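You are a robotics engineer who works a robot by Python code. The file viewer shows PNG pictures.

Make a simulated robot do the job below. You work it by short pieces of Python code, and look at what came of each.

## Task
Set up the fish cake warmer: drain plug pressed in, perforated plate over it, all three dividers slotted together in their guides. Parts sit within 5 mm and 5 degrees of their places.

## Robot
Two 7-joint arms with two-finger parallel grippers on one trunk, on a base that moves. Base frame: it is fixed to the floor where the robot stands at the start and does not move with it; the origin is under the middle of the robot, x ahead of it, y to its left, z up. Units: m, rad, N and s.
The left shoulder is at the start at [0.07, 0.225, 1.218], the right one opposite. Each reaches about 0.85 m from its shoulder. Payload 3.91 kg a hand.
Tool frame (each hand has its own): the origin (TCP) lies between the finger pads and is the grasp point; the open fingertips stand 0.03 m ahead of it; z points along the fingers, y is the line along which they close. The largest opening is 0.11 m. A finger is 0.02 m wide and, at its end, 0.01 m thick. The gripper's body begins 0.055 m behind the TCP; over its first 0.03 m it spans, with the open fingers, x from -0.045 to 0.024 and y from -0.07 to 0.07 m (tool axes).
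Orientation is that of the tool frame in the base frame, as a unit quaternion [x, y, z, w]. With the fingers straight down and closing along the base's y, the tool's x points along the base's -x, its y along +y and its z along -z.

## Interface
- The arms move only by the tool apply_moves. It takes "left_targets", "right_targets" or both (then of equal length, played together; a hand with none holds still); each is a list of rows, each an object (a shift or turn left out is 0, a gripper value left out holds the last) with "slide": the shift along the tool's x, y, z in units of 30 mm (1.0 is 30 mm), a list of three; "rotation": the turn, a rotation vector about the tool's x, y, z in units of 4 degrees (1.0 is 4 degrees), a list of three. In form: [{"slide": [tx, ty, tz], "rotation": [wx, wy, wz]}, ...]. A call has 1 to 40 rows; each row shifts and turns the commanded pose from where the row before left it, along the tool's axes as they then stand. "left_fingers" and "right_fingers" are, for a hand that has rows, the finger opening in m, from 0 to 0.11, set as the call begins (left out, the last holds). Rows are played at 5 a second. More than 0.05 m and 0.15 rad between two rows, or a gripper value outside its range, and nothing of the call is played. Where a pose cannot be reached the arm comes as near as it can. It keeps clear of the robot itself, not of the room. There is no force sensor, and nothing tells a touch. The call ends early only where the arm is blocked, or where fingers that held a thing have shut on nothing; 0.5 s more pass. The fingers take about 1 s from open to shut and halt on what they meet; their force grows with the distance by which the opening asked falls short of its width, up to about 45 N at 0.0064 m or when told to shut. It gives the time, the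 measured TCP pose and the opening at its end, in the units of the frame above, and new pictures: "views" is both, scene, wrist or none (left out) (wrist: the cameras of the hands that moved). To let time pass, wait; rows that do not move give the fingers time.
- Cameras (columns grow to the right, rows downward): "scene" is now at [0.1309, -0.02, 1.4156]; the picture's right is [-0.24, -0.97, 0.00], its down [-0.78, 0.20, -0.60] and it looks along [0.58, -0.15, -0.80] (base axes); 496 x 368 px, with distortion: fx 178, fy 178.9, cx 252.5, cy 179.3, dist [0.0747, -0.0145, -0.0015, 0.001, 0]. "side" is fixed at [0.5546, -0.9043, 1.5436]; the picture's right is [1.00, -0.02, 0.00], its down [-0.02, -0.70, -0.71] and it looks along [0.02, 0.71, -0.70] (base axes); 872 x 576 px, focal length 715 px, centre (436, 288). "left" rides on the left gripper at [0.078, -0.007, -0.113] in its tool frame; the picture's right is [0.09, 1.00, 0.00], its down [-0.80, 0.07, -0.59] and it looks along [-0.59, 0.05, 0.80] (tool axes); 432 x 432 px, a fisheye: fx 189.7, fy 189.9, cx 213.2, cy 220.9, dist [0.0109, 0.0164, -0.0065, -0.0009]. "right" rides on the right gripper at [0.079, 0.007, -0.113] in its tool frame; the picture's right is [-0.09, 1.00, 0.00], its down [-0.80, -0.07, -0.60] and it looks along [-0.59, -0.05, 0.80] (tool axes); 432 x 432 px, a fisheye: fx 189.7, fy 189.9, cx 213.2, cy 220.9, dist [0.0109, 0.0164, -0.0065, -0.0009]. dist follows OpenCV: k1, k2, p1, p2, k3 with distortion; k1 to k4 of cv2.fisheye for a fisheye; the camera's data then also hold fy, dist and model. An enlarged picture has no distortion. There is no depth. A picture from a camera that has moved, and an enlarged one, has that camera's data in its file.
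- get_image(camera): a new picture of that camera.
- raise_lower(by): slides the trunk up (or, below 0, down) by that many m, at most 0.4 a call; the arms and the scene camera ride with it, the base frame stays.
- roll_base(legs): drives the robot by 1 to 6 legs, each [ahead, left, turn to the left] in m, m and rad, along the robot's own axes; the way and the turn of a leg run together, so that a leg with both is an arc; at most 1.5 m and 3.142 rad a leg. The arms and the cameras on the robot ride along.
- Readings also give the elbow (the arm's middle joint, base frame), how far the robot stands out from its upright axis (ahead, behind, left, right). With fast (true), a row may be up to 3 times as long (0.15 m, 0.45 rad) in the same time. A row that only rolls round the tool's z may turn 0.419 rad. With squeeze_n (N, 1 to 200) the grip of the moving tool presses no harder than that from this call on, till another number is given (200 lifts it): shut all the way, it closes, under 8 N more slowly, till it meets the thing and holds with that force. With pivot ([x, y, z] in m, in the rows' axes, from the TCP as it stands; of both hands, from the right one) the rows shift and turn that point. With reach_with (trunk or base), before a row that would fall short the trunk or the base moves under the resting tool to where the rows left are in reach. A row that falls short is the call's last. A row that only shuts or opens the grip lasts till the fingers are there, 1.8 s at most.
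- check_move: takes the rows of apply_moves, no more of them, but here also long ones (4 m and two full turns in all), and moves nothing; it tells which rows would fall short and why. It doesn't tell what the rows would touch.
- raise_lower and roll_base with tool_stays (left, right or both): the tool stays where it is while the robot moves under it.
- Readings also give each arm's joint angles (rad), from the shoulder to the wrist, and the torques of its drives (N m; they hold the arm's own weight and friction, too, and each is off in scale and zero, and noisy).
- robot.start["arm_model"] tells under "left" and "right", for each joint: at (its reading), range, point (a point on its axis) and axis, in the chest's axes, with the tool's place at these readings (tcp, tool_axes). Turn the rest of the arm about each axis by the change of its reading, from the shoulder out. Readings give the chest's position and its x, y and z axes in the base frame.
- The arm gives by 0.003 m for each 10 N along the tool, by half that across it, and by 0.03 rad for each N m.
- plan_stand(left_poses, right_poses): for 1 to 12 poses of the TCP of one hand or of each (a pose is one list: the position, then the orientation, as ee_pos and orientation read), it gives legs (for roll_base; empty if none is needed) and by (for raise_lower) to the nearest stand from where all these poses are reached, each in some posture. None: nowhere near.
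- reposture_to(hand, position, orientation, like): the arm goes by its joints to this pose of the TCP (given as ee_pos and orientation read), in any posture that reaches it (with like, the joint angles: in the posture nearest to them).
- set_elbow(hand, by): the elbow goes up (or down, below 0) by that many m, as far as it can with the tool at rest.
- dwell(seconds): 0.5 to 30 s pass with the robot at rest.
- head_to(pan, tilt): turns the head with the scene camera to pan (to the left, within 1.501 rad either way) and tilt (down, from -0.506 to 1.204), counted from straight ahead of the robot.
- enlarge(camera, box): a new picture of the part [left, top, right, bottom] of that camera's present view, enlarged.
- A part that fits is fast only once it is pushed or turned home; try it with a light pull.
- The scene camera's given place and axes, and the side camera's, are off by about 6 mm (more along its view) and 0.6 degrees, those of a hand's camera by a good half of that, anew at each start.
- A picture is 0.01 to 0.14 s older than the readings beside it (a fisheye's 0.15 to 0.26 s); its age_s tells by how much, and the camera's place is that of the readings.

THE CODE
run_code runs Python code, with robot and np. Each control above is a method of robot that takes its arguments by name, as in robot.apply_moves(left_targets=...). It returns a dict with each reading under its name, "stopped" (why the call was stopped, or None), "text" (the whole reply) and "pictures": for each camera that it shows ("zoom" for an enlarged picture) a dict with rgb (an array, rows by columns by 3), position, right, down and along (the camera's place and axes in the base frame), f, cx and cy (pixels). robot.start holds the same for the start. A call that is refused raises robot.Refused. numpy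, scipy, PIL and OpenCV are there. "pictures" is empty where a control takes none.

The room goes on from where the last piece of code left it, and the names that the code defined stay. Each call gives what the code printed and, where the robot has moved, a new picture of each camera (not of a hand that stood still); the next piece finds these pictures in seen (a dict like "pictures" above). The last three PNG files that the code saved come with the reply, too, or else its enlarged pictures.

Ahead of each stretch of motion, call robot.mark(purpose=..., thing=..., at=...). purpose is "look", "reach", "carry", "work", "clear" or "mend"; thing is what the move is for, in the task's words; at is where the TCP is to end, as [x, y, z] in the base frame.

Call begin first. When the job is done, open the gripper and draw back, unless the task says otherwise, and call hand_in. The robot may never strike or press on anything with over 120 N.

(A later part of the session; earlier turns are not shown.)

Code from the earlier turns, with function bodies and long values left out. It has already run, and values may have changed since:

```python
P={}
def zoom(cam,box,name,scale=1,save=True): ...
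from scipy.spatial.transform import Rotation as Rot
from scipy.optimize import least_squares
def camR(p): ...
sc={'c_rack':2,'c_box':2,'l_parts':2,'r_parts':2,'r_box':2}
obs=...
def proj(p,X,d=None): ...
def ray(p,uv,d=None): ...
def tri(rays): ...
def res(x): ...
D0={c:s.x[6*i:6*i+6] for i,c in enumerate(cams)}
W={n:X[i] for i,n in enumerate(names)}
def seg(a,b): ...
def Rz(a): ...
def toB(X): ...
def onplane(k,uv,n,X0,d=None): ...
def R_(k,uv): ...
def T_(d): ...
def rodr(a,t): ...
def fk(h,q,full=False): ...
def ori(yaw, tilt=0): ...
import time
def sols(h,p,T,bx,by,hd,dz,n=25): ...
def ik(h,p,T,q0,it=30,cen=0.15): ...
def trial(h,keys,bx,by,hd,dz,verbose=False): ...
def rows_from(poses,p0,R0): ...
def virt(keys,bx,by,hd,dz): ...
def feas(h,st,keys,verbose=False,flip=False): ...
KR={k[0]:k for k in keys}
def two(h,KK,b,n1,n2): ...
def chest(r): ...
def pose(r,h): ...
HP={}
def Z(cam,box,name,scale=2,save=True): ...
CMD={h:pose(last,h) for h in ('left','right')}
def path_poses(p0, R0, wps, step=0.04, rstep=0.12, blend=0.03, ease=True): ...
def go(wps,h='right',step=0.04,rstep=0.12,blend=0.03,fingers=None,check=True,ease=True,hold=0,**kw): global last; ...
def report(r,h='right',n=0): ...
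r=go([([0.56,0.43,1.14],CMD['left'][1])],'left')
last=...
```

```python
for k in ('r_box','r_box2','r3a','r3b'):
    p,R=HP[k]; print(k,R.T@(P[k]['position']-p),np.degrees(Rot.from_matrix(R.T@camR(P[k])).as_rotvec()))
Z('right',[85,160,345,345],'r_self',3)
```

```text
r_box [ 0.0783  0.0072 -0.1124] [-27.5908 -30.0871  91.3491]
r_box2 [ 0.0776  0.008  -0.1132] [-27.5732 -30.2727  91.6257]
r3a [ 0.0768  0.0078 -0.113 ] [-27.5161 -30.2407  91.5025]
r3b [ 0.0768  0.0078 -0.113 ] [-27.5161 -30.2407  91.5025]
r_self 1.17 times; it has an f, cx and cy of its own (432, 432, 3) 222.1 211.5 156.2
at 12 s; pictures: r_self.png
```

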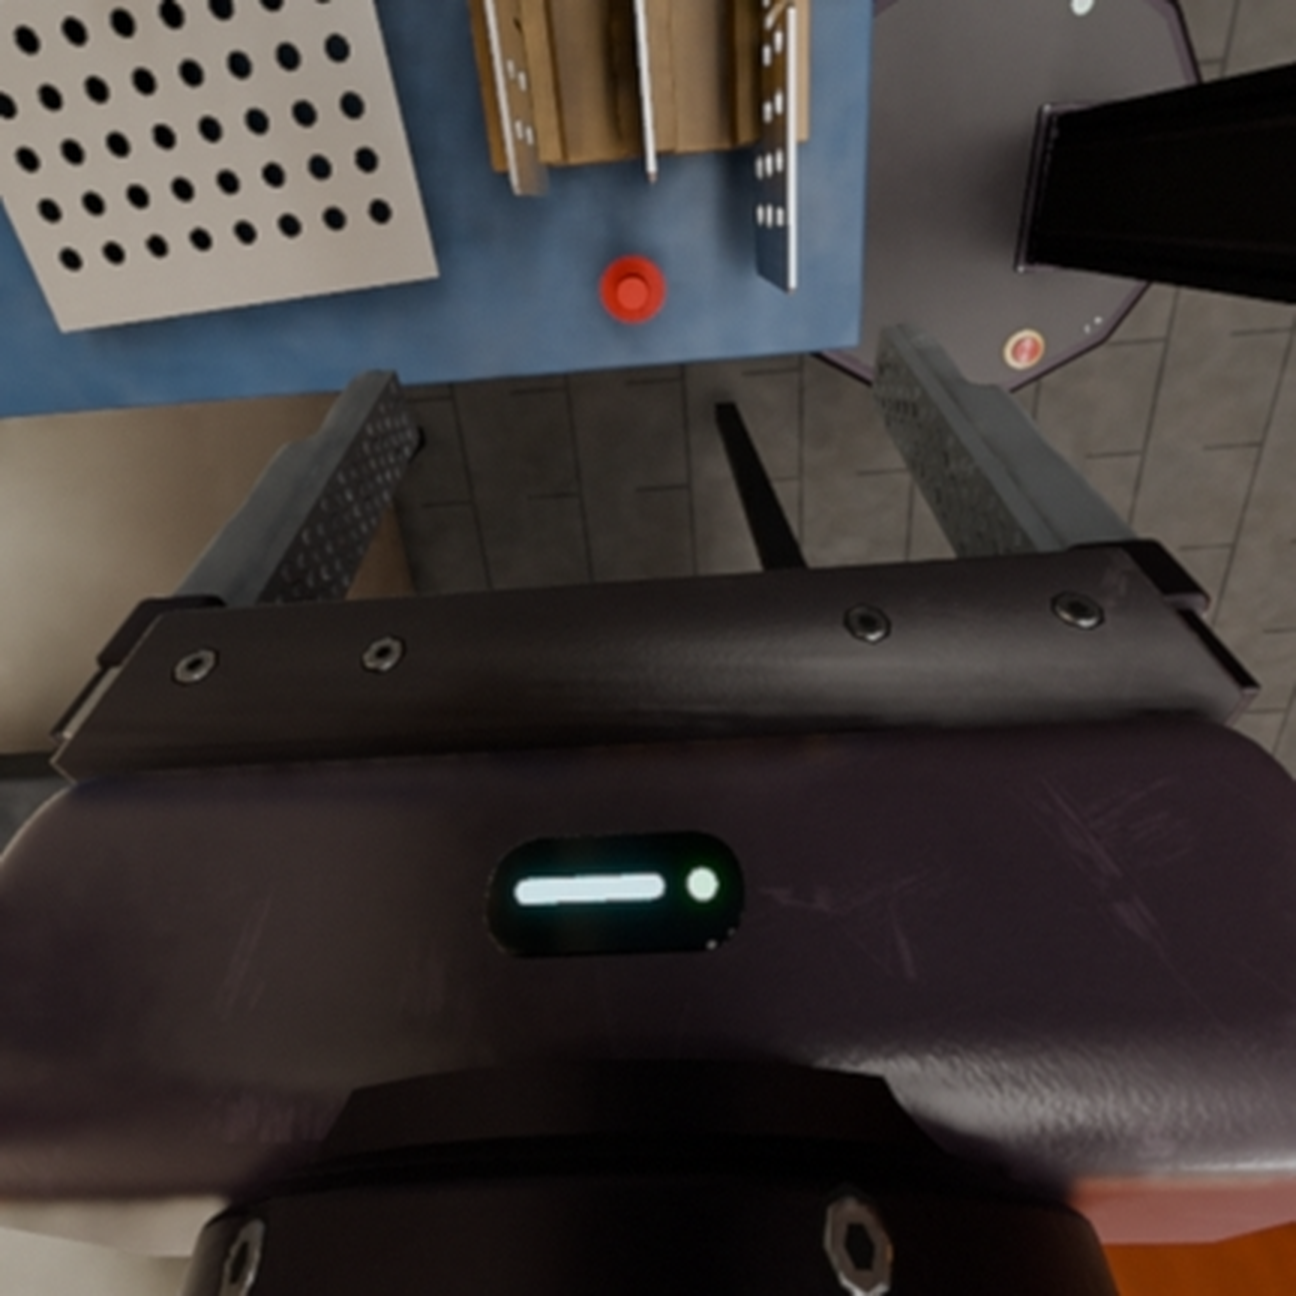

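```python
def add(k,d,store=None):
    st=obs if store is None else store
    for n,uv in d.items(): st.setdefault(n,{})[k]=uv
for n in ('Lbl','Lbr','inFRbot','botNL','botFL','rackNL','rackNR','TNL'): obs.pop(n,None)
add('r_box2',{'BNL':(720,317),'BFL':(822,715),'BNR':(162,413),'BFR':(416,765),'drain':(516.5,619.5),'bolt':(825,497)})
add('r_parts2',{'Ll':(739,148.5),'Lr':(75,262),'Al':(607,305),'Ar':(179,373),'Bl':(586,426),'Br':(188,485),'PNL':(575,506),'PNR':(114,596),'PFR':(160,848),'PFL':(541,786),'plugtop':(641,318),'knobtop':(356,721)})
add('c_box2',{'BNL':(338,546),'BFL':(101,162),'BNR':(940,371),'BFR':(616,44),'drain':(511,269),'bolt':(120,489)})
add('r3a',{'Ll':(590,495),'Al':(441,376),'Bl':(295,389),'PNL':(212,480),'plugtop':(419,498)})
add('r3b',{'Ar':(402,77),'Br':(254,100),'PNR':(126,140)})
add('s_plug',{'plugtop':(623,338),'Ll':(210,76),'Al':(578,204),'Bl':(902,165)}); add('c_plug',{'plugtop':(443,305)}); add('r_plug',{'plugtop':(408,487)})
obs['drain'].pop('s_box',None); add('s_g3',{'drain':(302,673)})
for n in ('plugtop','Ll','Al','Bl'): obs[n].pop('s_rack',None)
tobs={}
add('s3',{'S1':(424,325),'S2':(534,316),'S3':(797,293),'S4':(905,283),'LED':(622,175),'Fp':(416,812),'Fm':(971,755),'Fmb':(951,733)},tobs)
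add('c_grip',{'S1':(373,438),'S2':(437,429),'S3':(588,410),'S4':(647,401),'LED':(527,342)},tobs)
add('r_self',{'S1':(1078,608),'S2':(867,622),'S3':(382,653),'S4':(195,665),'LED':(702,883)},tobs)
add('r3a',{'Fp':(686,536),'Fm':(164,581)},tobs)
CAP={k:0 for k in P}
for k in ('r_box2','r_parts2','c_box2'): CAP[k]=1
for k in ('r3a','r3b','s3','r_self'): CAP[k]=2
Mn_p=np.array([0.078,0.0075,-0.113]);Mn_R=Rot.from_rotvec(np.radians([-27.56,-30.2,91.5])).as_matrix()
def pj(p,c,R,X):
    Y=(np.atleast_2d(X)-c)@R
    return np.c_[p['f']*Y[:,0]/Y[:,2]+p['cx'],p['f']*Y[:,1]/Y[:,2]+p['cy']]
def E(v): 
    t=np.linalg.norm(v); return np.eye(3) if t<1e-12 else rodr(v/t,t)
def Lg(R): return np.array([R[2,1]-R[1,2],R[0,2]-R[2,0],R[1,0]-R[0,1]])/2
def px(k,uv): return (np.array(uv,float)+0.5)/sc.get(k,1)-PXO
PXO=0.0
def toolpts(t): return {'S1':[t[0],t[1],t[3]],'S2':[t[0],t[2],t[3]],'S3':[t[0],-t[2],t[3]],'S4':[t[0],-t[1],t[3]],'LED':t[4:7],'Fp':[t[7],t[8],t[9]],'Fm':[t[7],-t[8],t[9]],'Fmb':[-t[7],-t[8],t[9]]}
def BA(verbose=True):
    global G
    names=[n for n in obs if len(obs[n])>1]; used=set(k for d in list(obs.values())+list(tobs.values()) for k in d)
    caps=sorted(set(CAP[k] for k in used)); hk={j:[k for k in P if CAP.get(k)==j and k[0]=='r'][0] for j in caps}
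    def unpack(x):
        g={'D':{c:x[6*i:6*i+6] for i,c in enumerate('sclrn')},'t':x[30:40],'H':{},'N':{}}
        for i,j in enumerate(caps):
            d=x[40+12*i:52+12*i]; p,R=HP[hk[j]]; g['H'][j]=(p+d[:3],E(d[3:6])@R); g['N'][j]=d
        g['W']=dict(zip(names,x[40+12*len(caps):].reshape(-1,3)))
        g['M']=(Mn_p+g['D']['r'][:3],Mn_R@E(g['D']['r'][3:])); g['Mn']=(Mn_p+g['D']['n'][:3],Mn_R@E(g['D']['n'][3:]))
        return g
    def res(x,show=False):
        g=unpack(x);r=[];cp={k:campose(k,g) for k in used};tp=toolpts(g['t'])
        for store in (obs,tobs):
          for n,d in store.items():
            if store is obs and n not in g['W']: continue
            for k,uv in d.items():
                X=g['W'][n] if store is obs else g['H'][CAP[k]][0]+g['H'][CAP[k]][1]@tp[n]
                c,R=cp[k]; dep=(X-c)@R[:,2]
                s=np.hypot(1.0/sc.get(k,1),(0.00015 if n[0]=='S' or n=='LED' else 0.0004)*P[k]['f']/dep)
                e=(pj(P[k],c,R,X)[0]-px(k,uv))/s; r+=list(e)
                if show and np.abs(e).max()>2: print('  out',n,k,e.round(1))
        for c,sg in {'s':(0.006,0.008),'c':(0.006,0.008),'l':(0.003,0.005),'r':(0.003,0.005),'n':(0.001,0.002)}.items(): r+=list(g['D'][c][:3]/sg[0])+list(g['D'][c][3:]/sg[1])
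        for j in caps:
            d=g['N'][j]; r+=list(d[:3]/0.0005)+list(d[3:6]/0.0015)+list(d[6:9]/0.0005)+list(d[9:]/0.0015)
            p,R=g['H'][j]; pk=P[hk[j]]
            r+=list((p+R@g['Mn'][0]-pk['position'])/0.0005)+list(Lg(R@g['Mn'][1]@CR(hk[j]).T)/0.0015)
        for grp in (['BNL','BFL','BNR','BFR'],['Ll','Lr','Al','Ar','Bl','Br'],['PNL','PNR','PFL','PFR']):
            z=np.array([g['W'][n][2] for n in grp]); r+=list((z-z.mean())/0.0003)
        return np.array(r)
    x0=np.r_[np.zeros(30),[0.022,0.047,0.026,-0.066,0.025,0.006,-0.09,0.008,0.055,0.03],np.zeros(12*len(caps)),np.array([W[n] if n in W else tri([ray(P[k],px(k,uv),D0[k[0]]) for k,uv in obs[n].items()]) for n in names]).ravel()]
    s=least_squares(res,x0,x_scale=0.001,loss='soft_l1',f_scale=2,max_nfev=15); G=unpack(s.x); res(s.x,True); W.update(G['W'])
    print('cost',s.cost,'n',len(s.fun)-len(x0))
    if verbose:
        print(G['D'],G['t']); 
        for j in caps: print(j,(G['N'][j]*1000).round(1))
        for n in names: print(n,W[n])
_cr={}
def CR(k):
    if k not in _cr or _cr[k][0] is not P[k]: _cr[k]=(P[k],camR(P[k]))
    return _cr[k][1]
def handpose(k,g=None):
    g=g or G; j=CAP[k]
    if j in g['H']: return g['H'][j]
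    p,R=HP[k]; hk=[a for a in P if CAP.get(a)==j and a[0]=='r']
    if not hk: return p,R
    R2=CR(hk[0])@g['Mn'][1].T; Rm=E(Lg(R2@R.T)/2)@R
    return (p+P[hk[0]]['position']-Rm@g['Mn'][0])/2,Rm
def campose(k,g=None):
    g=g or G
    if k[0]=='r':
        p,R=handpose(k,g); return p+R@g['M'][0],R@g['M'][1]
    R=CR(k);d=g['D'][k[0]].copy()
    if k[0]=='c' and CAP[k] in g['N']: d=d+g['N'][CAP[k]][6:]
    return P[k]['position']+R@d[:3],R@E(d[3:])
t=time.time()
PXO=0.5;BA(False)
PXO=0.0;BA()
print(time.time()-t)
for a,b in [('BNL','BNR'),('BFL','BFR'),('BFL','BNL'),('BFR','BNR'),('Ll','Lr'),('Al','Ar'),('Bl','Br'),('PNL','PNR'),('PFL','PFR'),('PFL','PNL'),('PFR','PNR')]: seg(a,b)
```

```text
out Al l_parts [-1.3  2.2]
  out knobtop l_parts [0.2 2.3]
cost 46.22466617345269 n 202
  out Al l_parts [-1.3  2.2]
  out Br r_parts [-2.   0.4]
  out knobtop l_parts [0.2 2.2]
cost 47.24565587674118 n 202
{'s': array([-0.002 , -0.0026,  0.0096,  0.0014, -0.003 , -0.0067]), 'c': array([ 0.0005,  0.0036, -0.0039,  0.003 ,  0.007 ,  0.0015]), 'l': array([-0.0027,  0.0004, -0.0005, -0.0005, -0.0005,  0.0059]), 'r': array([ 0.0005, -0.0009,  0.0014, -0.0025, -0.0026,  0.0059]), 'n': array([-0.0004,  0.0001,  0.0001,  0.    , -0.0001, -0.0003])} [ 0.0239  0.0458  0.0251 -0.0669  0.0257  0.0065 -0.0908  0.0094  0.0559  0.0273]
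0 [-0.3 -0.  -0.2  0.9  0.1  1.7  0.   0.1 -0.   0.1  0.3  0.1]
1 [-0.   0.3  0.4  0.9 -0.2 -1.7 -0.  -0.  -0.   0.  -0.1 -0. ]
2 [-0.2  0.3 -0.3  0.  -0.9  0.   0.   0.  -0.  -0.   0.   0. ]
BNL [ 0.5034 -0.2777  0.9117]
BFL [ 0.7428 -0.2307  0.9116]
BNR [ 0.5678 -0.6045  0.9119]
BFR [ 0.8082 -0.5575  0.9117]
Ll [0.4359 0.103  0.8529]
Lr [ 0.4928 -0.1842  0.8527]
Al [0.4934 0.069  0.8526]
Ar [ 0.5331 -0.1311  0.8526]
Bl [0.5425 0.0788 0.8525]
Br [ 0.5823 -0.1212  0.8527]
PNL [0.5903 0.1211 0.7868]
PNR [ 0.6602 -0.1545  0.7868]
PFL [0.7782 0.1688 0.7868]
PFR [ 0.8478 -0.1067  0.7868]
plugtop [0.4964 0.1185 0.7914]
knobtop [0.7182 0.007  0.8282]
drain [ 0.7228 -0.5009  0.8129]
bolt [ 0.6197 -0.2423  0.7675]
6.174914836883545
BNL BNR len 0.3331 ang 101.15 mid [ 0.5356 -0.4411  0.9118]
BFL BFR len 0.3333 ang 101.31 mid [ 0.7755 -0.3941  0.9116]
BFL BNL len 0.244 ang 11.11 mid [ 0.6231 -0.2542  0.9117]
BFR BNR len 0.2449 ang 11.07 mid [ 0.688  -0.581   0.9118]
Ll Lr len 0.2928 ang 101.21 mid [ 0.4643 -0.0406  0.8528]
Al Ar len 0.2041 ang 101.23 mid [ 0.5133 -0.0311  0.8526]
Bl Br len 0.2039 ang 101.26 mid [ 0.5624 -0.0212  0.8526]
PNL PNR len 0.2844 ang 104.24 mid [ 0.6252 -0.0167  0.7868]
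PFL PFR len 0.2841 ang 104.18 mid [0.813  0.0311 0.7868]
PFL PNL len 0.1939 ang 14.24 mid [0.6842 0.1449 0.7868]
PFR PNR len 0.1936 ang 14.32 mid [ 0.754  -0.1306  0.7868]
at 12 s; pictures: none, as the robot has not moved
```

```python
Tpl=ori(101.3,15)
def plug_grasp(): return W['plugtop']-[0,0,0.006]-Tpl@[0,0,0.023]
robot.mark(purpose='reach',thing='drain plug',at=[float(a) for a in plug_grasp()])
go([(plug_grasp()+[0,0,0.04],Tpl)],fingers=0.04)
capn=3
def Z(cam,box,name,scale=2,save=True):
    p=zoom(cam,[int(b) for b in box],name,scale,save); sc[name]=scale; HP[name]=pose(last,'right'); CAP[name]=capn; return p
Z('right',[125,95,305,245],'r4a'); Z('side',[335,80,455,210],'s4',1.5); Z('scene',[185,200,250,255],'c4')
def pred(k,ns):
    c,R=campose(k); tp=toolpts(G['t']); p,T=handpose(k)
    print(k,{n:((pj(P[k],c,R,W[n] if n in W else p+T@tp[n])[0]+PXO)*sc[k]-0.5).round(0).tolist() for n in ns.split()})
pred('r4a','Ll Al Bl PNL plugtop'); pred('s4','S1 S2 S3 S4 LED plugtop'); pred('c4','S1 S2 S3 S4 LED plugtop Ll Al Bl')
```

```text
t 14.0 rows 6 stop None pos [0.4948 0.1243 0.8491] err mm [-0.5 -0.   1.4] rot deg [0.13 0.04 0.08] w 0.0403 
  q [1.574, -0.267, -2.213, 1.319, -1.204, 0.152, 1.553] tau [14.1, -0.05, 4.78, -1.52, -0.48, -0.17, 0.16] chest [0.1086, 0.0293, 1.2776]
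r4a 1.88 times; it has an f, cx and cy of its own (432, 432, 3) 356.3 210.7 342.7
s4 4.43 times; it has an f, cx and cy of its own (576, 872, 3) 3169.1 617.7 921.6
c4 6.81 times; it has an f, cx and cy of its own (369, 496, 3) 1212.2 483.9 -139.0
r4a {'Ll': [772.0, 596.0], 'Al': [474.0, 347.0], 'Bl': [164.0, 379.0], 'PNL': [78.0, 536.0], 'plugtop': [427.0, 568.0]}
s4 {'S1': [426.0, 298.0], 'S2': [511.0, 289.0], 'S3': [714.0, 266.0], 'S4': [797.0, 257.0], 'LED': [579.0, 184.0], 'plugtop': [634.0, 707.0]}
c4 {'S1': [520.0, 417.0], 'S2': [504.0, 337.0], 'S3': [468.0, 156.0], 'S4': [455.0, 87.0], 'LED': [457.0, 231.0], 'plugtop': [555.0, 434.0], 'Ll': [584.0, 571.0], 'Al': [710.0, 345.0], 'Bl': [669.0, 183.0]}
at 14 s; pictures: scene, right, side, r4a.png, s4.png, c4.png
```

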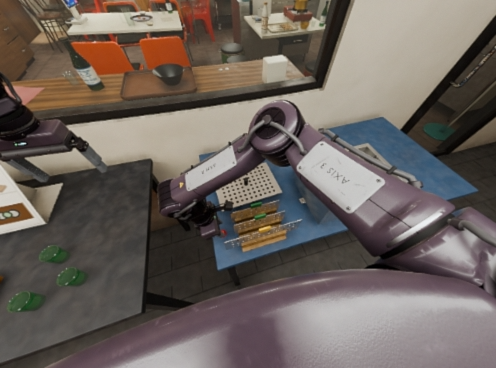

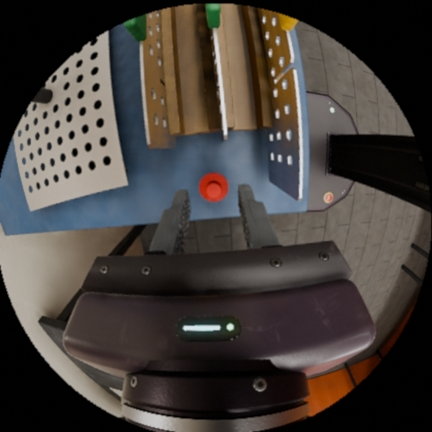

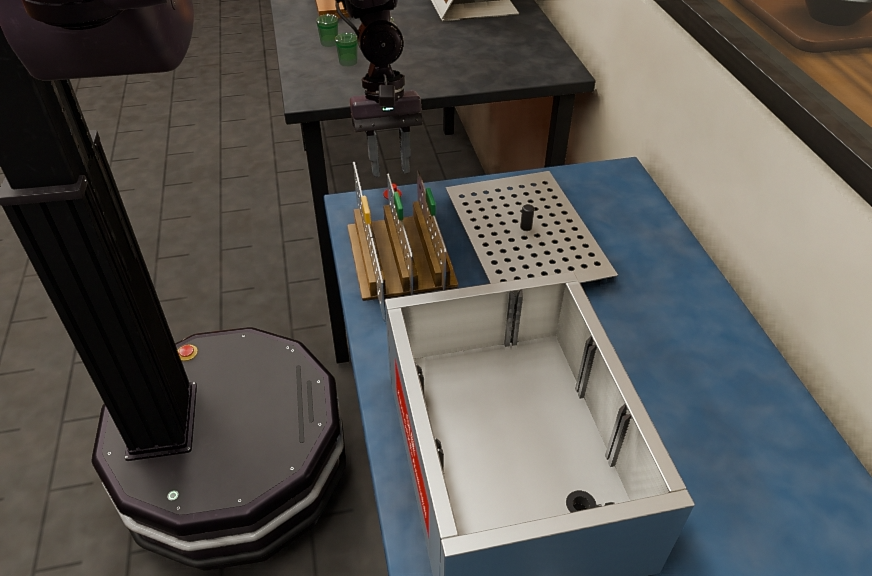

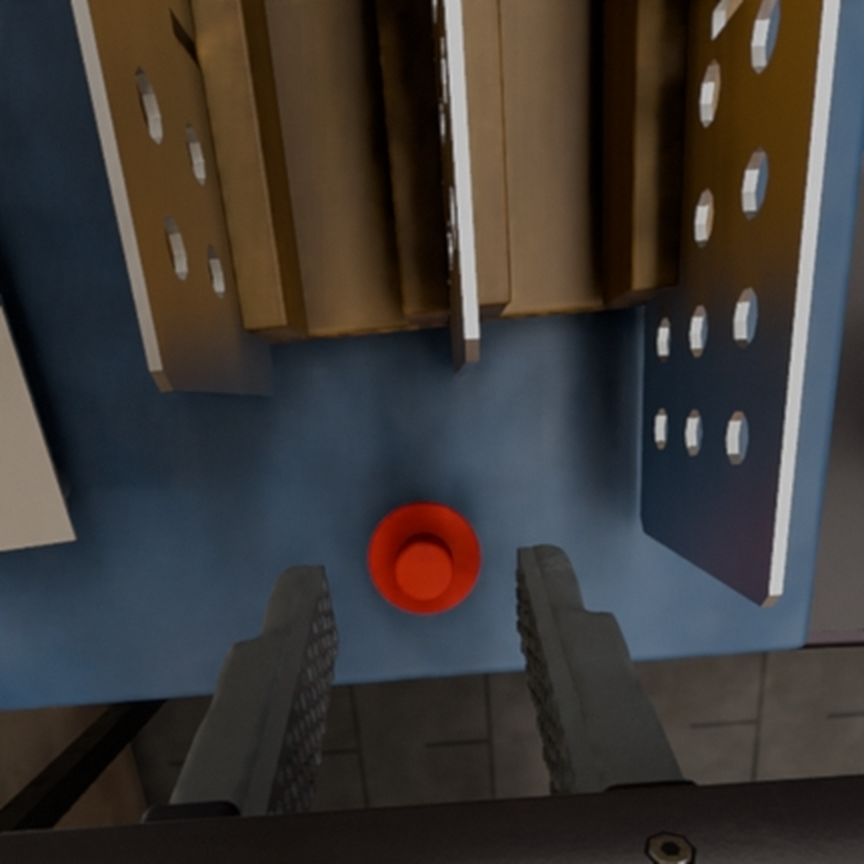

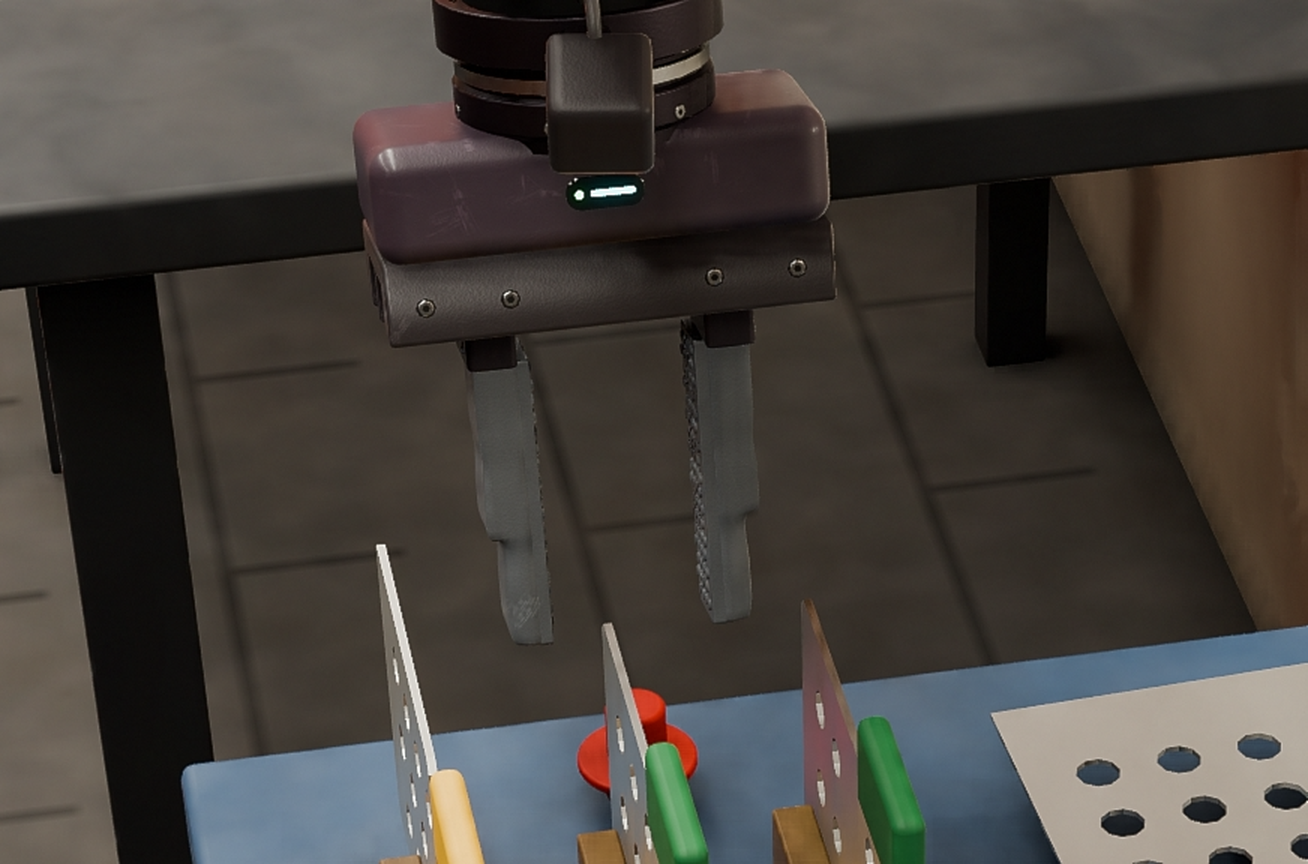

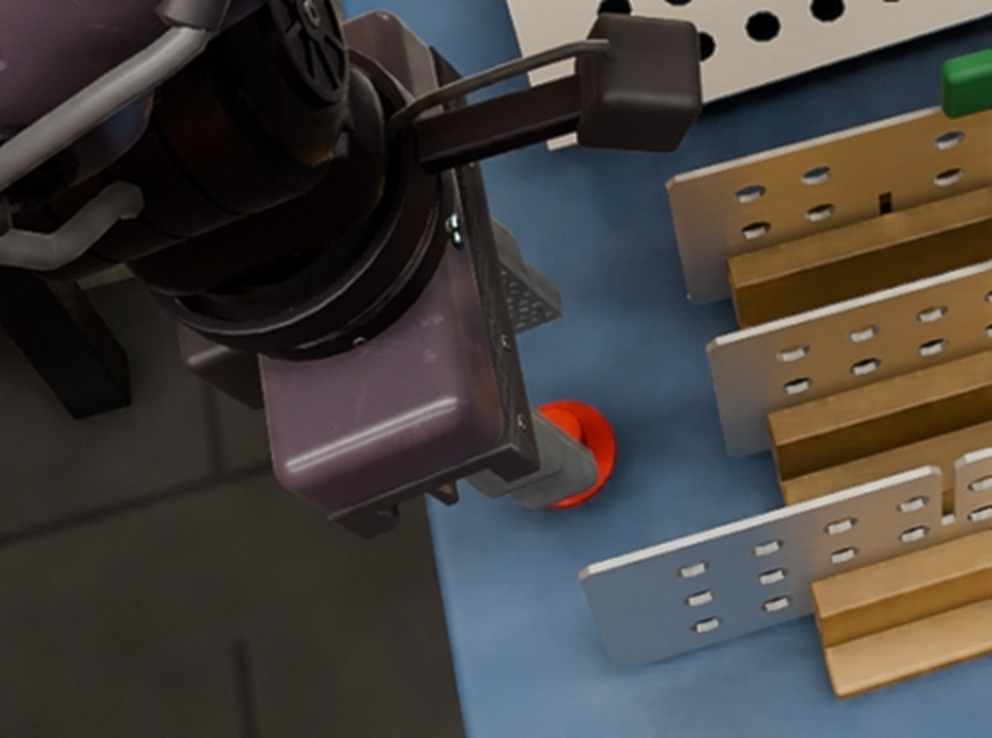

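```python
add('r4a',{'Ll':(773,599),'Al':(472,348),'Bl':(159,378),'PNL':(76,540),'plugtop':(424,569)})
add('c4',{'Ll':(584,572),'Al':(711,344),'Bl':(670,182)})
add('s4',{'S1':(425.5,308),'S2':(511,298.5),'S3':(714,276),'S4':(797.5,267.5),'LED':(579,195)},tobs)
add('c4',{'S1':(521,422),'S2':(506,342)},tobs)
BA()
p,T=handpose('r4a'); print('hand',p,CMD['right'][0],'plug in tool',T.T@(W['plugtop']-p), plug_grasp())
print('Ll in tool at grasp',Tpl.T@(W['Ll']-plug_grasp()),Tpl.T@(W['Al']-plug_grasp()))
```

```text
out Al l_parts [-1.3  2.3]
  out knobtop l_parts [0.1 2.2]
cost 63.09431398367856 n 238
{'s': array([-0.0026, -0.0018,  0.0143,  0.0033, -0.0031, -0.0063]), 'c': array([ 0.0008,  0.0033, -0.002 ,  0.0023,  0.0067,  0.0023]), 'l': array([-0.0033,  0.0001,  0.0002,  0.0001, -0.0006,  0.0064]), 'r': array([ 0.0002, -0.0009,  0.0024, -0.0017, -0.002 ,  0.0067]), 'n': array([-0.0006, -0.0003,  0.0001,  0.0001,  0.0002, -0.0001])} [ 0.0237  0.0457  0.025  -0.0659  0.0254  0.0065 -0.0898  0.0095  0.0557  0.0277]
0 [-0.2  0.3 -0.2  1.  -0.4  1.7 -0.1  0.  -0.1  0.4  0.   0.1]
1 [-0.2  0.5  0.3  0.7 -0.3 -1.9  0.  -0.  -0.  -0.1  0.1 -0.1]
2 [-0.3  0.2  0.5 -0.2 -1.4  0.1 -0.   0.   0.  -0.   0.  -0. ]
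3 [ 0.1  0.1 -1.1 -0.6  1.7 -0.9  0.   0.   0.1 -0.3  0.1  0. ]
BNL [ 0.5031 -0.2768  0.9121]
BFL [ 0.7415 -0.23    0.9121]
BNR [ 0.5671 -0.6022  0.9122]
BFR [ 0.8063 -0.5554  0.912 ]
Ll [0.436  0.1026 0.8537]
Lr [ 0.4926 -0.1836  0.8536]
Al [0.4933 0.0687 0.8536]
Ar [ 0.5327 -0.1307  0.8534]
Bl [0.5421 0.0784 0.8535]
Br [ 0.5817 -0.1208  0.8536]
PNL [0.5895 0.1207 0.788 ]
PNR [ 0.6592 -0.154   0.7881]
PFL [0.7768 0.168  0.7881]
PFR [ 0.8459 -0.1064  0.7881]
plugtop [0.4963 0.1178 0.7929]
knobtop [0.717  0.0068 0.8294]
drain [ 0.7213 -0.499   0.8138]
bolt [ 0.6188 -0.2414  0.7687]
hand [0.4949 0.1244 0.848 ] [0.4953 0.1243 0.8477] plug in tool [-0.0077 -0.0002  0.055 ] [0.4951 0.1237 0.8091]
Ll in tool at grasp [ 0.0203  0.0621 -0.0407] [ 0.0632  0.0125 -0.0291]
at 14 s; pictures: none, as the robot has not moved
```

```python
def grip(w,h='right',n=1,**kw):
    global last
    last=robot.apply_moves(**{h+'_targets':[{}]*n,h+'_fingers':w},**kw); report(last,h); return last
go([(plug_grasp()-[0,0,0.0005],Tpl)],step=0.025)
grip(0.0)
capn=4
Z('right',[175,150,255,245],'r5a'); Z('side',[360,130,440,210],'s5',1.5); Z('left',[85,75,115,108],'l5')
```

```text
t 15.3 rows 4 stop None pos [0.4956 0.1224 0.808 ] err mm [ 0.5 -1.3 -0.6] rot deg [0.2  0.12 0.07] w 0.0403 
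  q [1.436, -0.267, -2.211, 1.199, -1.215, 0.061, 1.477] tau [15.13, -1.53, 4.86, -1.07, -0.53, -0.02, 0.16] chest [0.1075, 0.0288, 1.2767]
t 16.3 rows 0 stop None pos [0.4955 0.1227 0.8083] err mm [ 0.4 -1.  -0.3] rot deg [0.11 0.2  0.06] w 0.0143 
  q [1.436, -0.269, -2.211, 1.197, -1.216, 0.063, 1.477] tau [14.87, -2.04, 5.05, -0.7, -0.53, -0.02, 0.21] chest [0.1076, 0.0288, 1.2767]
r5a 4.32 times; it has an f, cx and cy of its own (432, 432, 3) 820.1 207.3 325.7
s5 7.20 times; it has an f, cx and cy of its own (576, 872, 3) 5149.8 695.2 1137.6
l5 5.27 times; it has an f, cx and cy of its own (432, 432, 3) 999.4 1057.8 1176.6
at 16 s; pictures: scene, right, side, r5a.png, s5.png, l5.png
```

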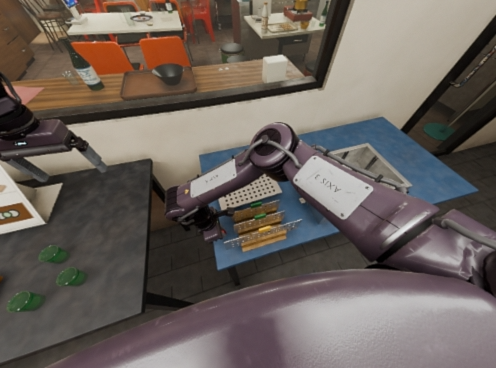

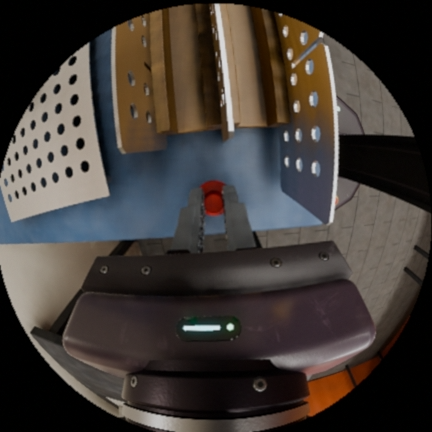

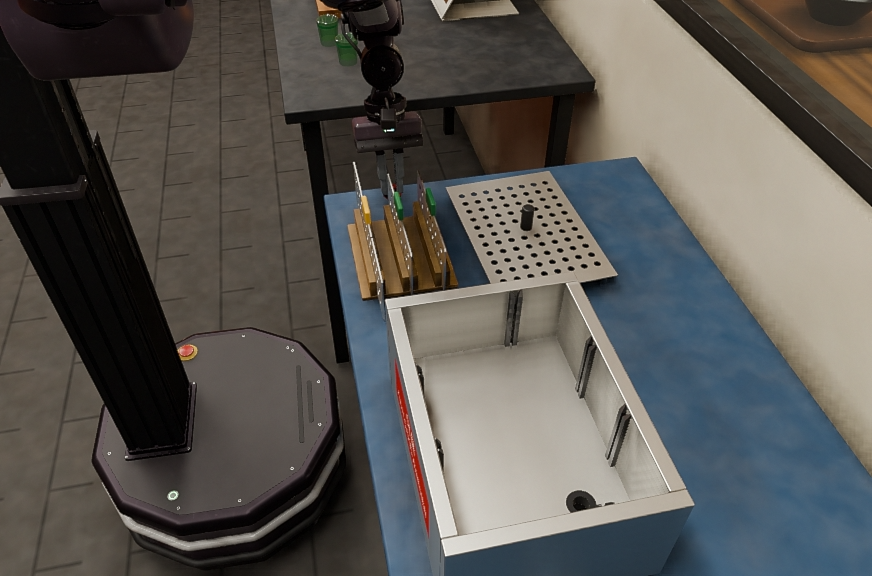

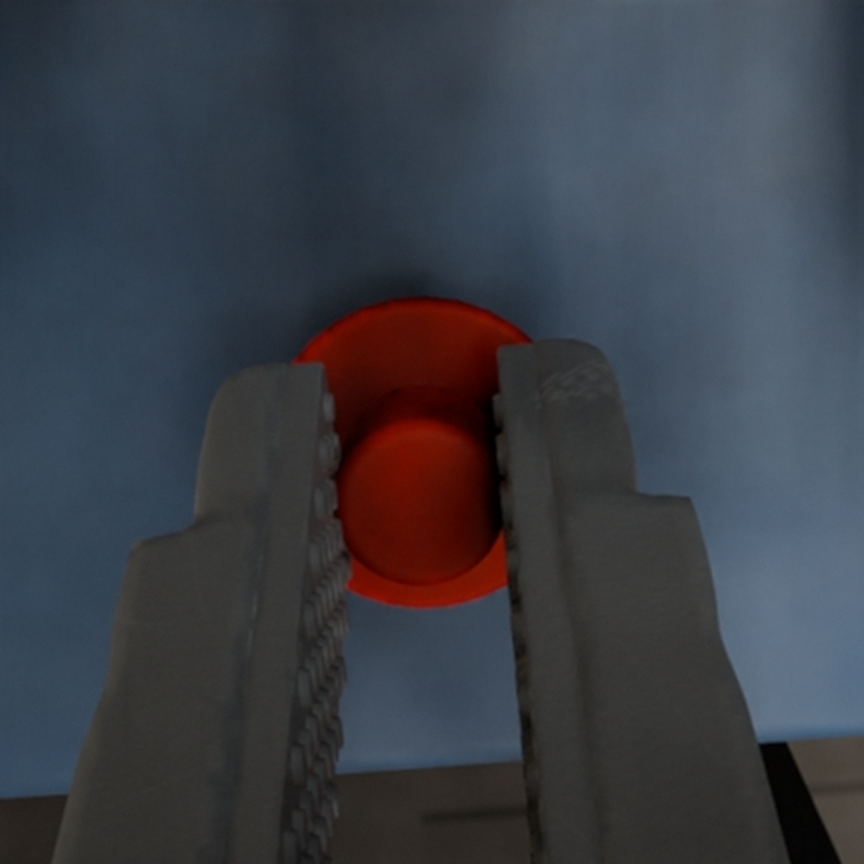

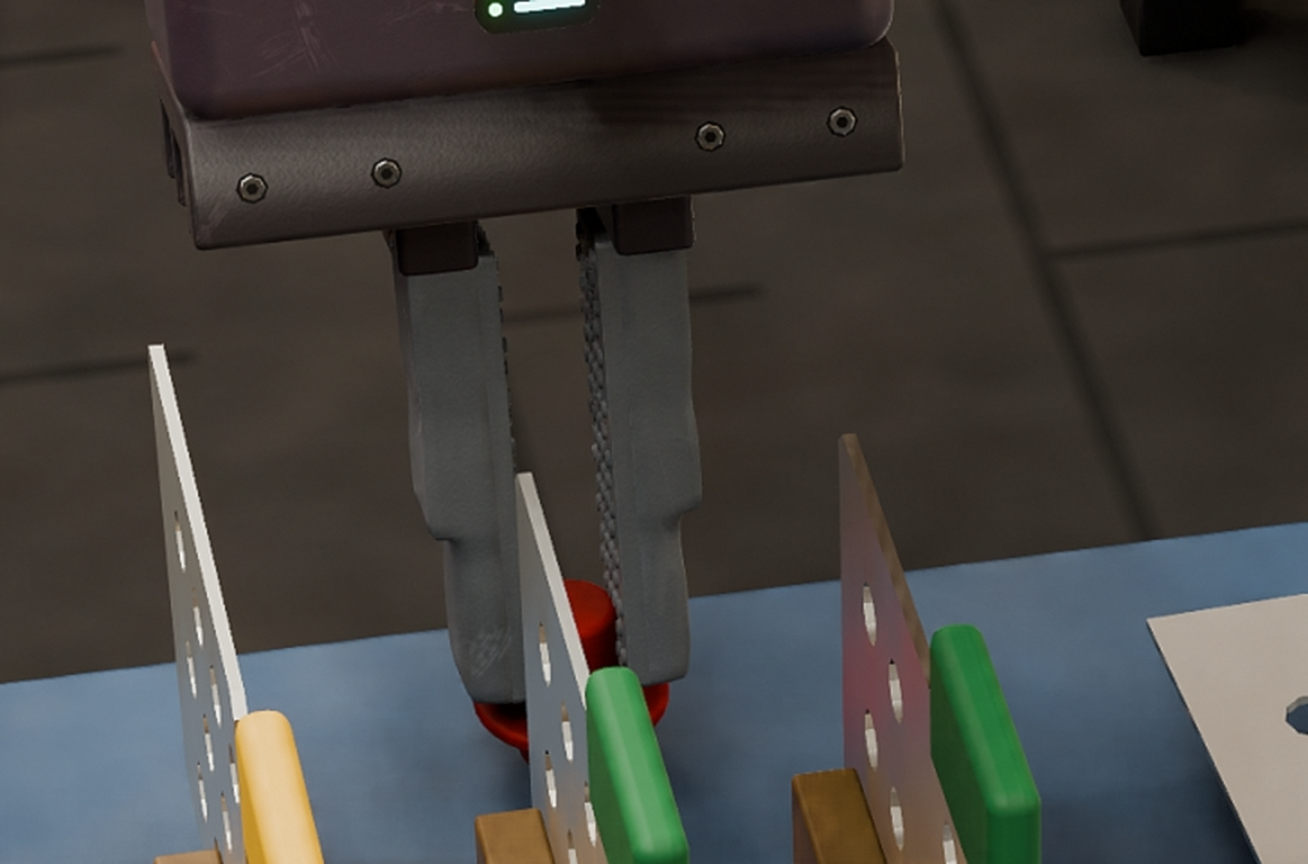

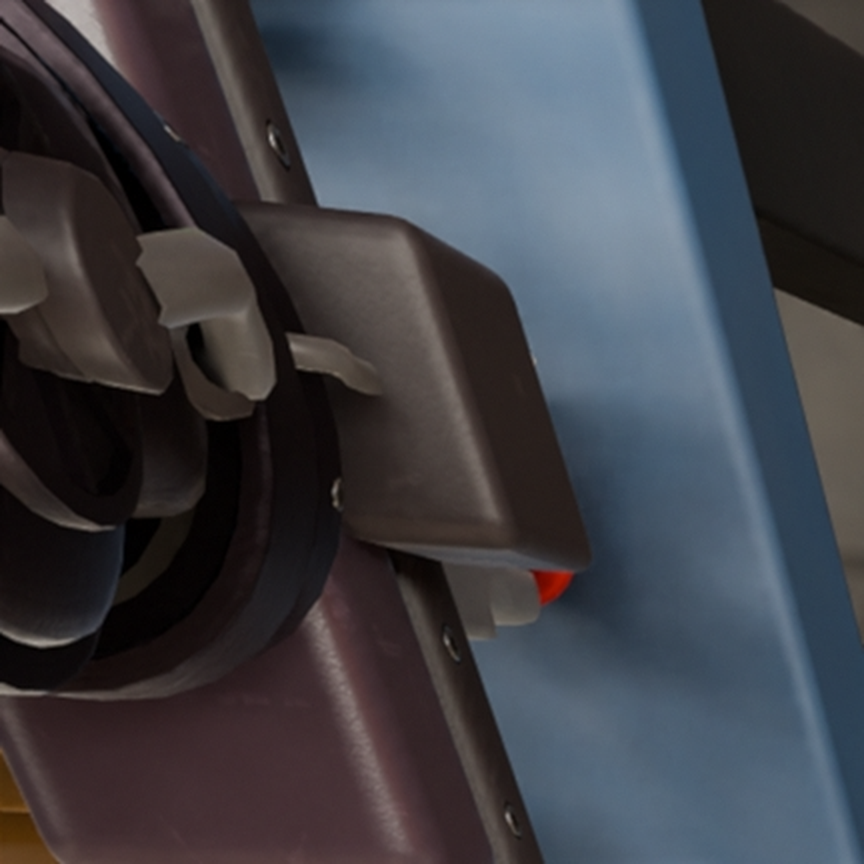

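```python
add('s5',{'S1':(252,187),'S2':(386,172),'S3':(710,136),'S4':(842,121.5),'LED':(496,9)},tobs)
Tdr=ori(146.2,15)
p,T=handpose('r5a'); plug_t=T.T@(W['plugtop']-p); print(plug_t)
seat=W['drain']+[0,0,0.019]-Tdr@plug_t
robot.mark(purpose='carry',thing='drain plug',at=[float(a) for a in seat])
p0=CMD['right'][0]
dirc=np.array([np.cos(np.radians(146.2)),np.sin(np.radians(146.2)),0])
go([([p0[0],p0[1],0.975],Tpl),(np.r_[(seat+0.02*dirc)[:2],0.99],Tdr)],blend=0.05,step=0.045)
capn=5
Z('right',[110,70,320,245],'r6a',2.5); Z('side',[480,230,700,420],'s6',1.5); Z('scene',[290,110,416,232],'c6',2.5)
pred('r6a','BFR BFL BNR drain'); pred('s6','S1 S2 S3 S4 LED'); pred('c6','BNL BFL BNR BFR drain')
```

```text
[ 0.001  -0.0001  0.0162]
t 21.4 rows 20 stop None pos [ 0.7011 -0.4831  0.9887] err mm [ 0.8  1.9 -1.3] rot deg [ 0.01 -0.03 -0.22] w 0.0143 
  q [1.878, 1.251, -2.115, 1.215, -1.161, 0.003, -0.846] tau [12.25, -5.68, 6.92, -1.47, 0.35, -0.31, 0.16] chest [0.1078, 0.025, 1.277]
r6a 1.42 times; it has an f, cx and cy of its own (432, 432, 3) 269.5 211.0 352.5
s6 3.03 times; it has an f, cx and cy of its own (576, 872, 3) 2168.4 -30.9 175.8
c6 3.08 times; it has an f, cx and cy of its own (369, 496, 3) 547.5 -48.1 208.8
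r6a {'BFR': [491.0, 252.0], 'BFL': [-43.0, 1106.0], 'BNR': [1092.0, 870.0], 'drain': [536.0, 668.0]}
s6 {'S1': [604.0, 705.0], 'S2': [650.0, 631.0], 'S3': [756.0, 465.0], 'S4': [797.0, 401.0], 'LED': [688.0, 476.0]}
c6 {'BNL': [468.0, 736.0], 'BFL': [238.0, 366.0], 'BNR': [1050.0, 568.0], 'BFR': [737.0, 251.0], 'drain': [635.0, 469.0]}
at 21 s; pictures: scene, right, side, r6a.png, s6.png, c6.png
```

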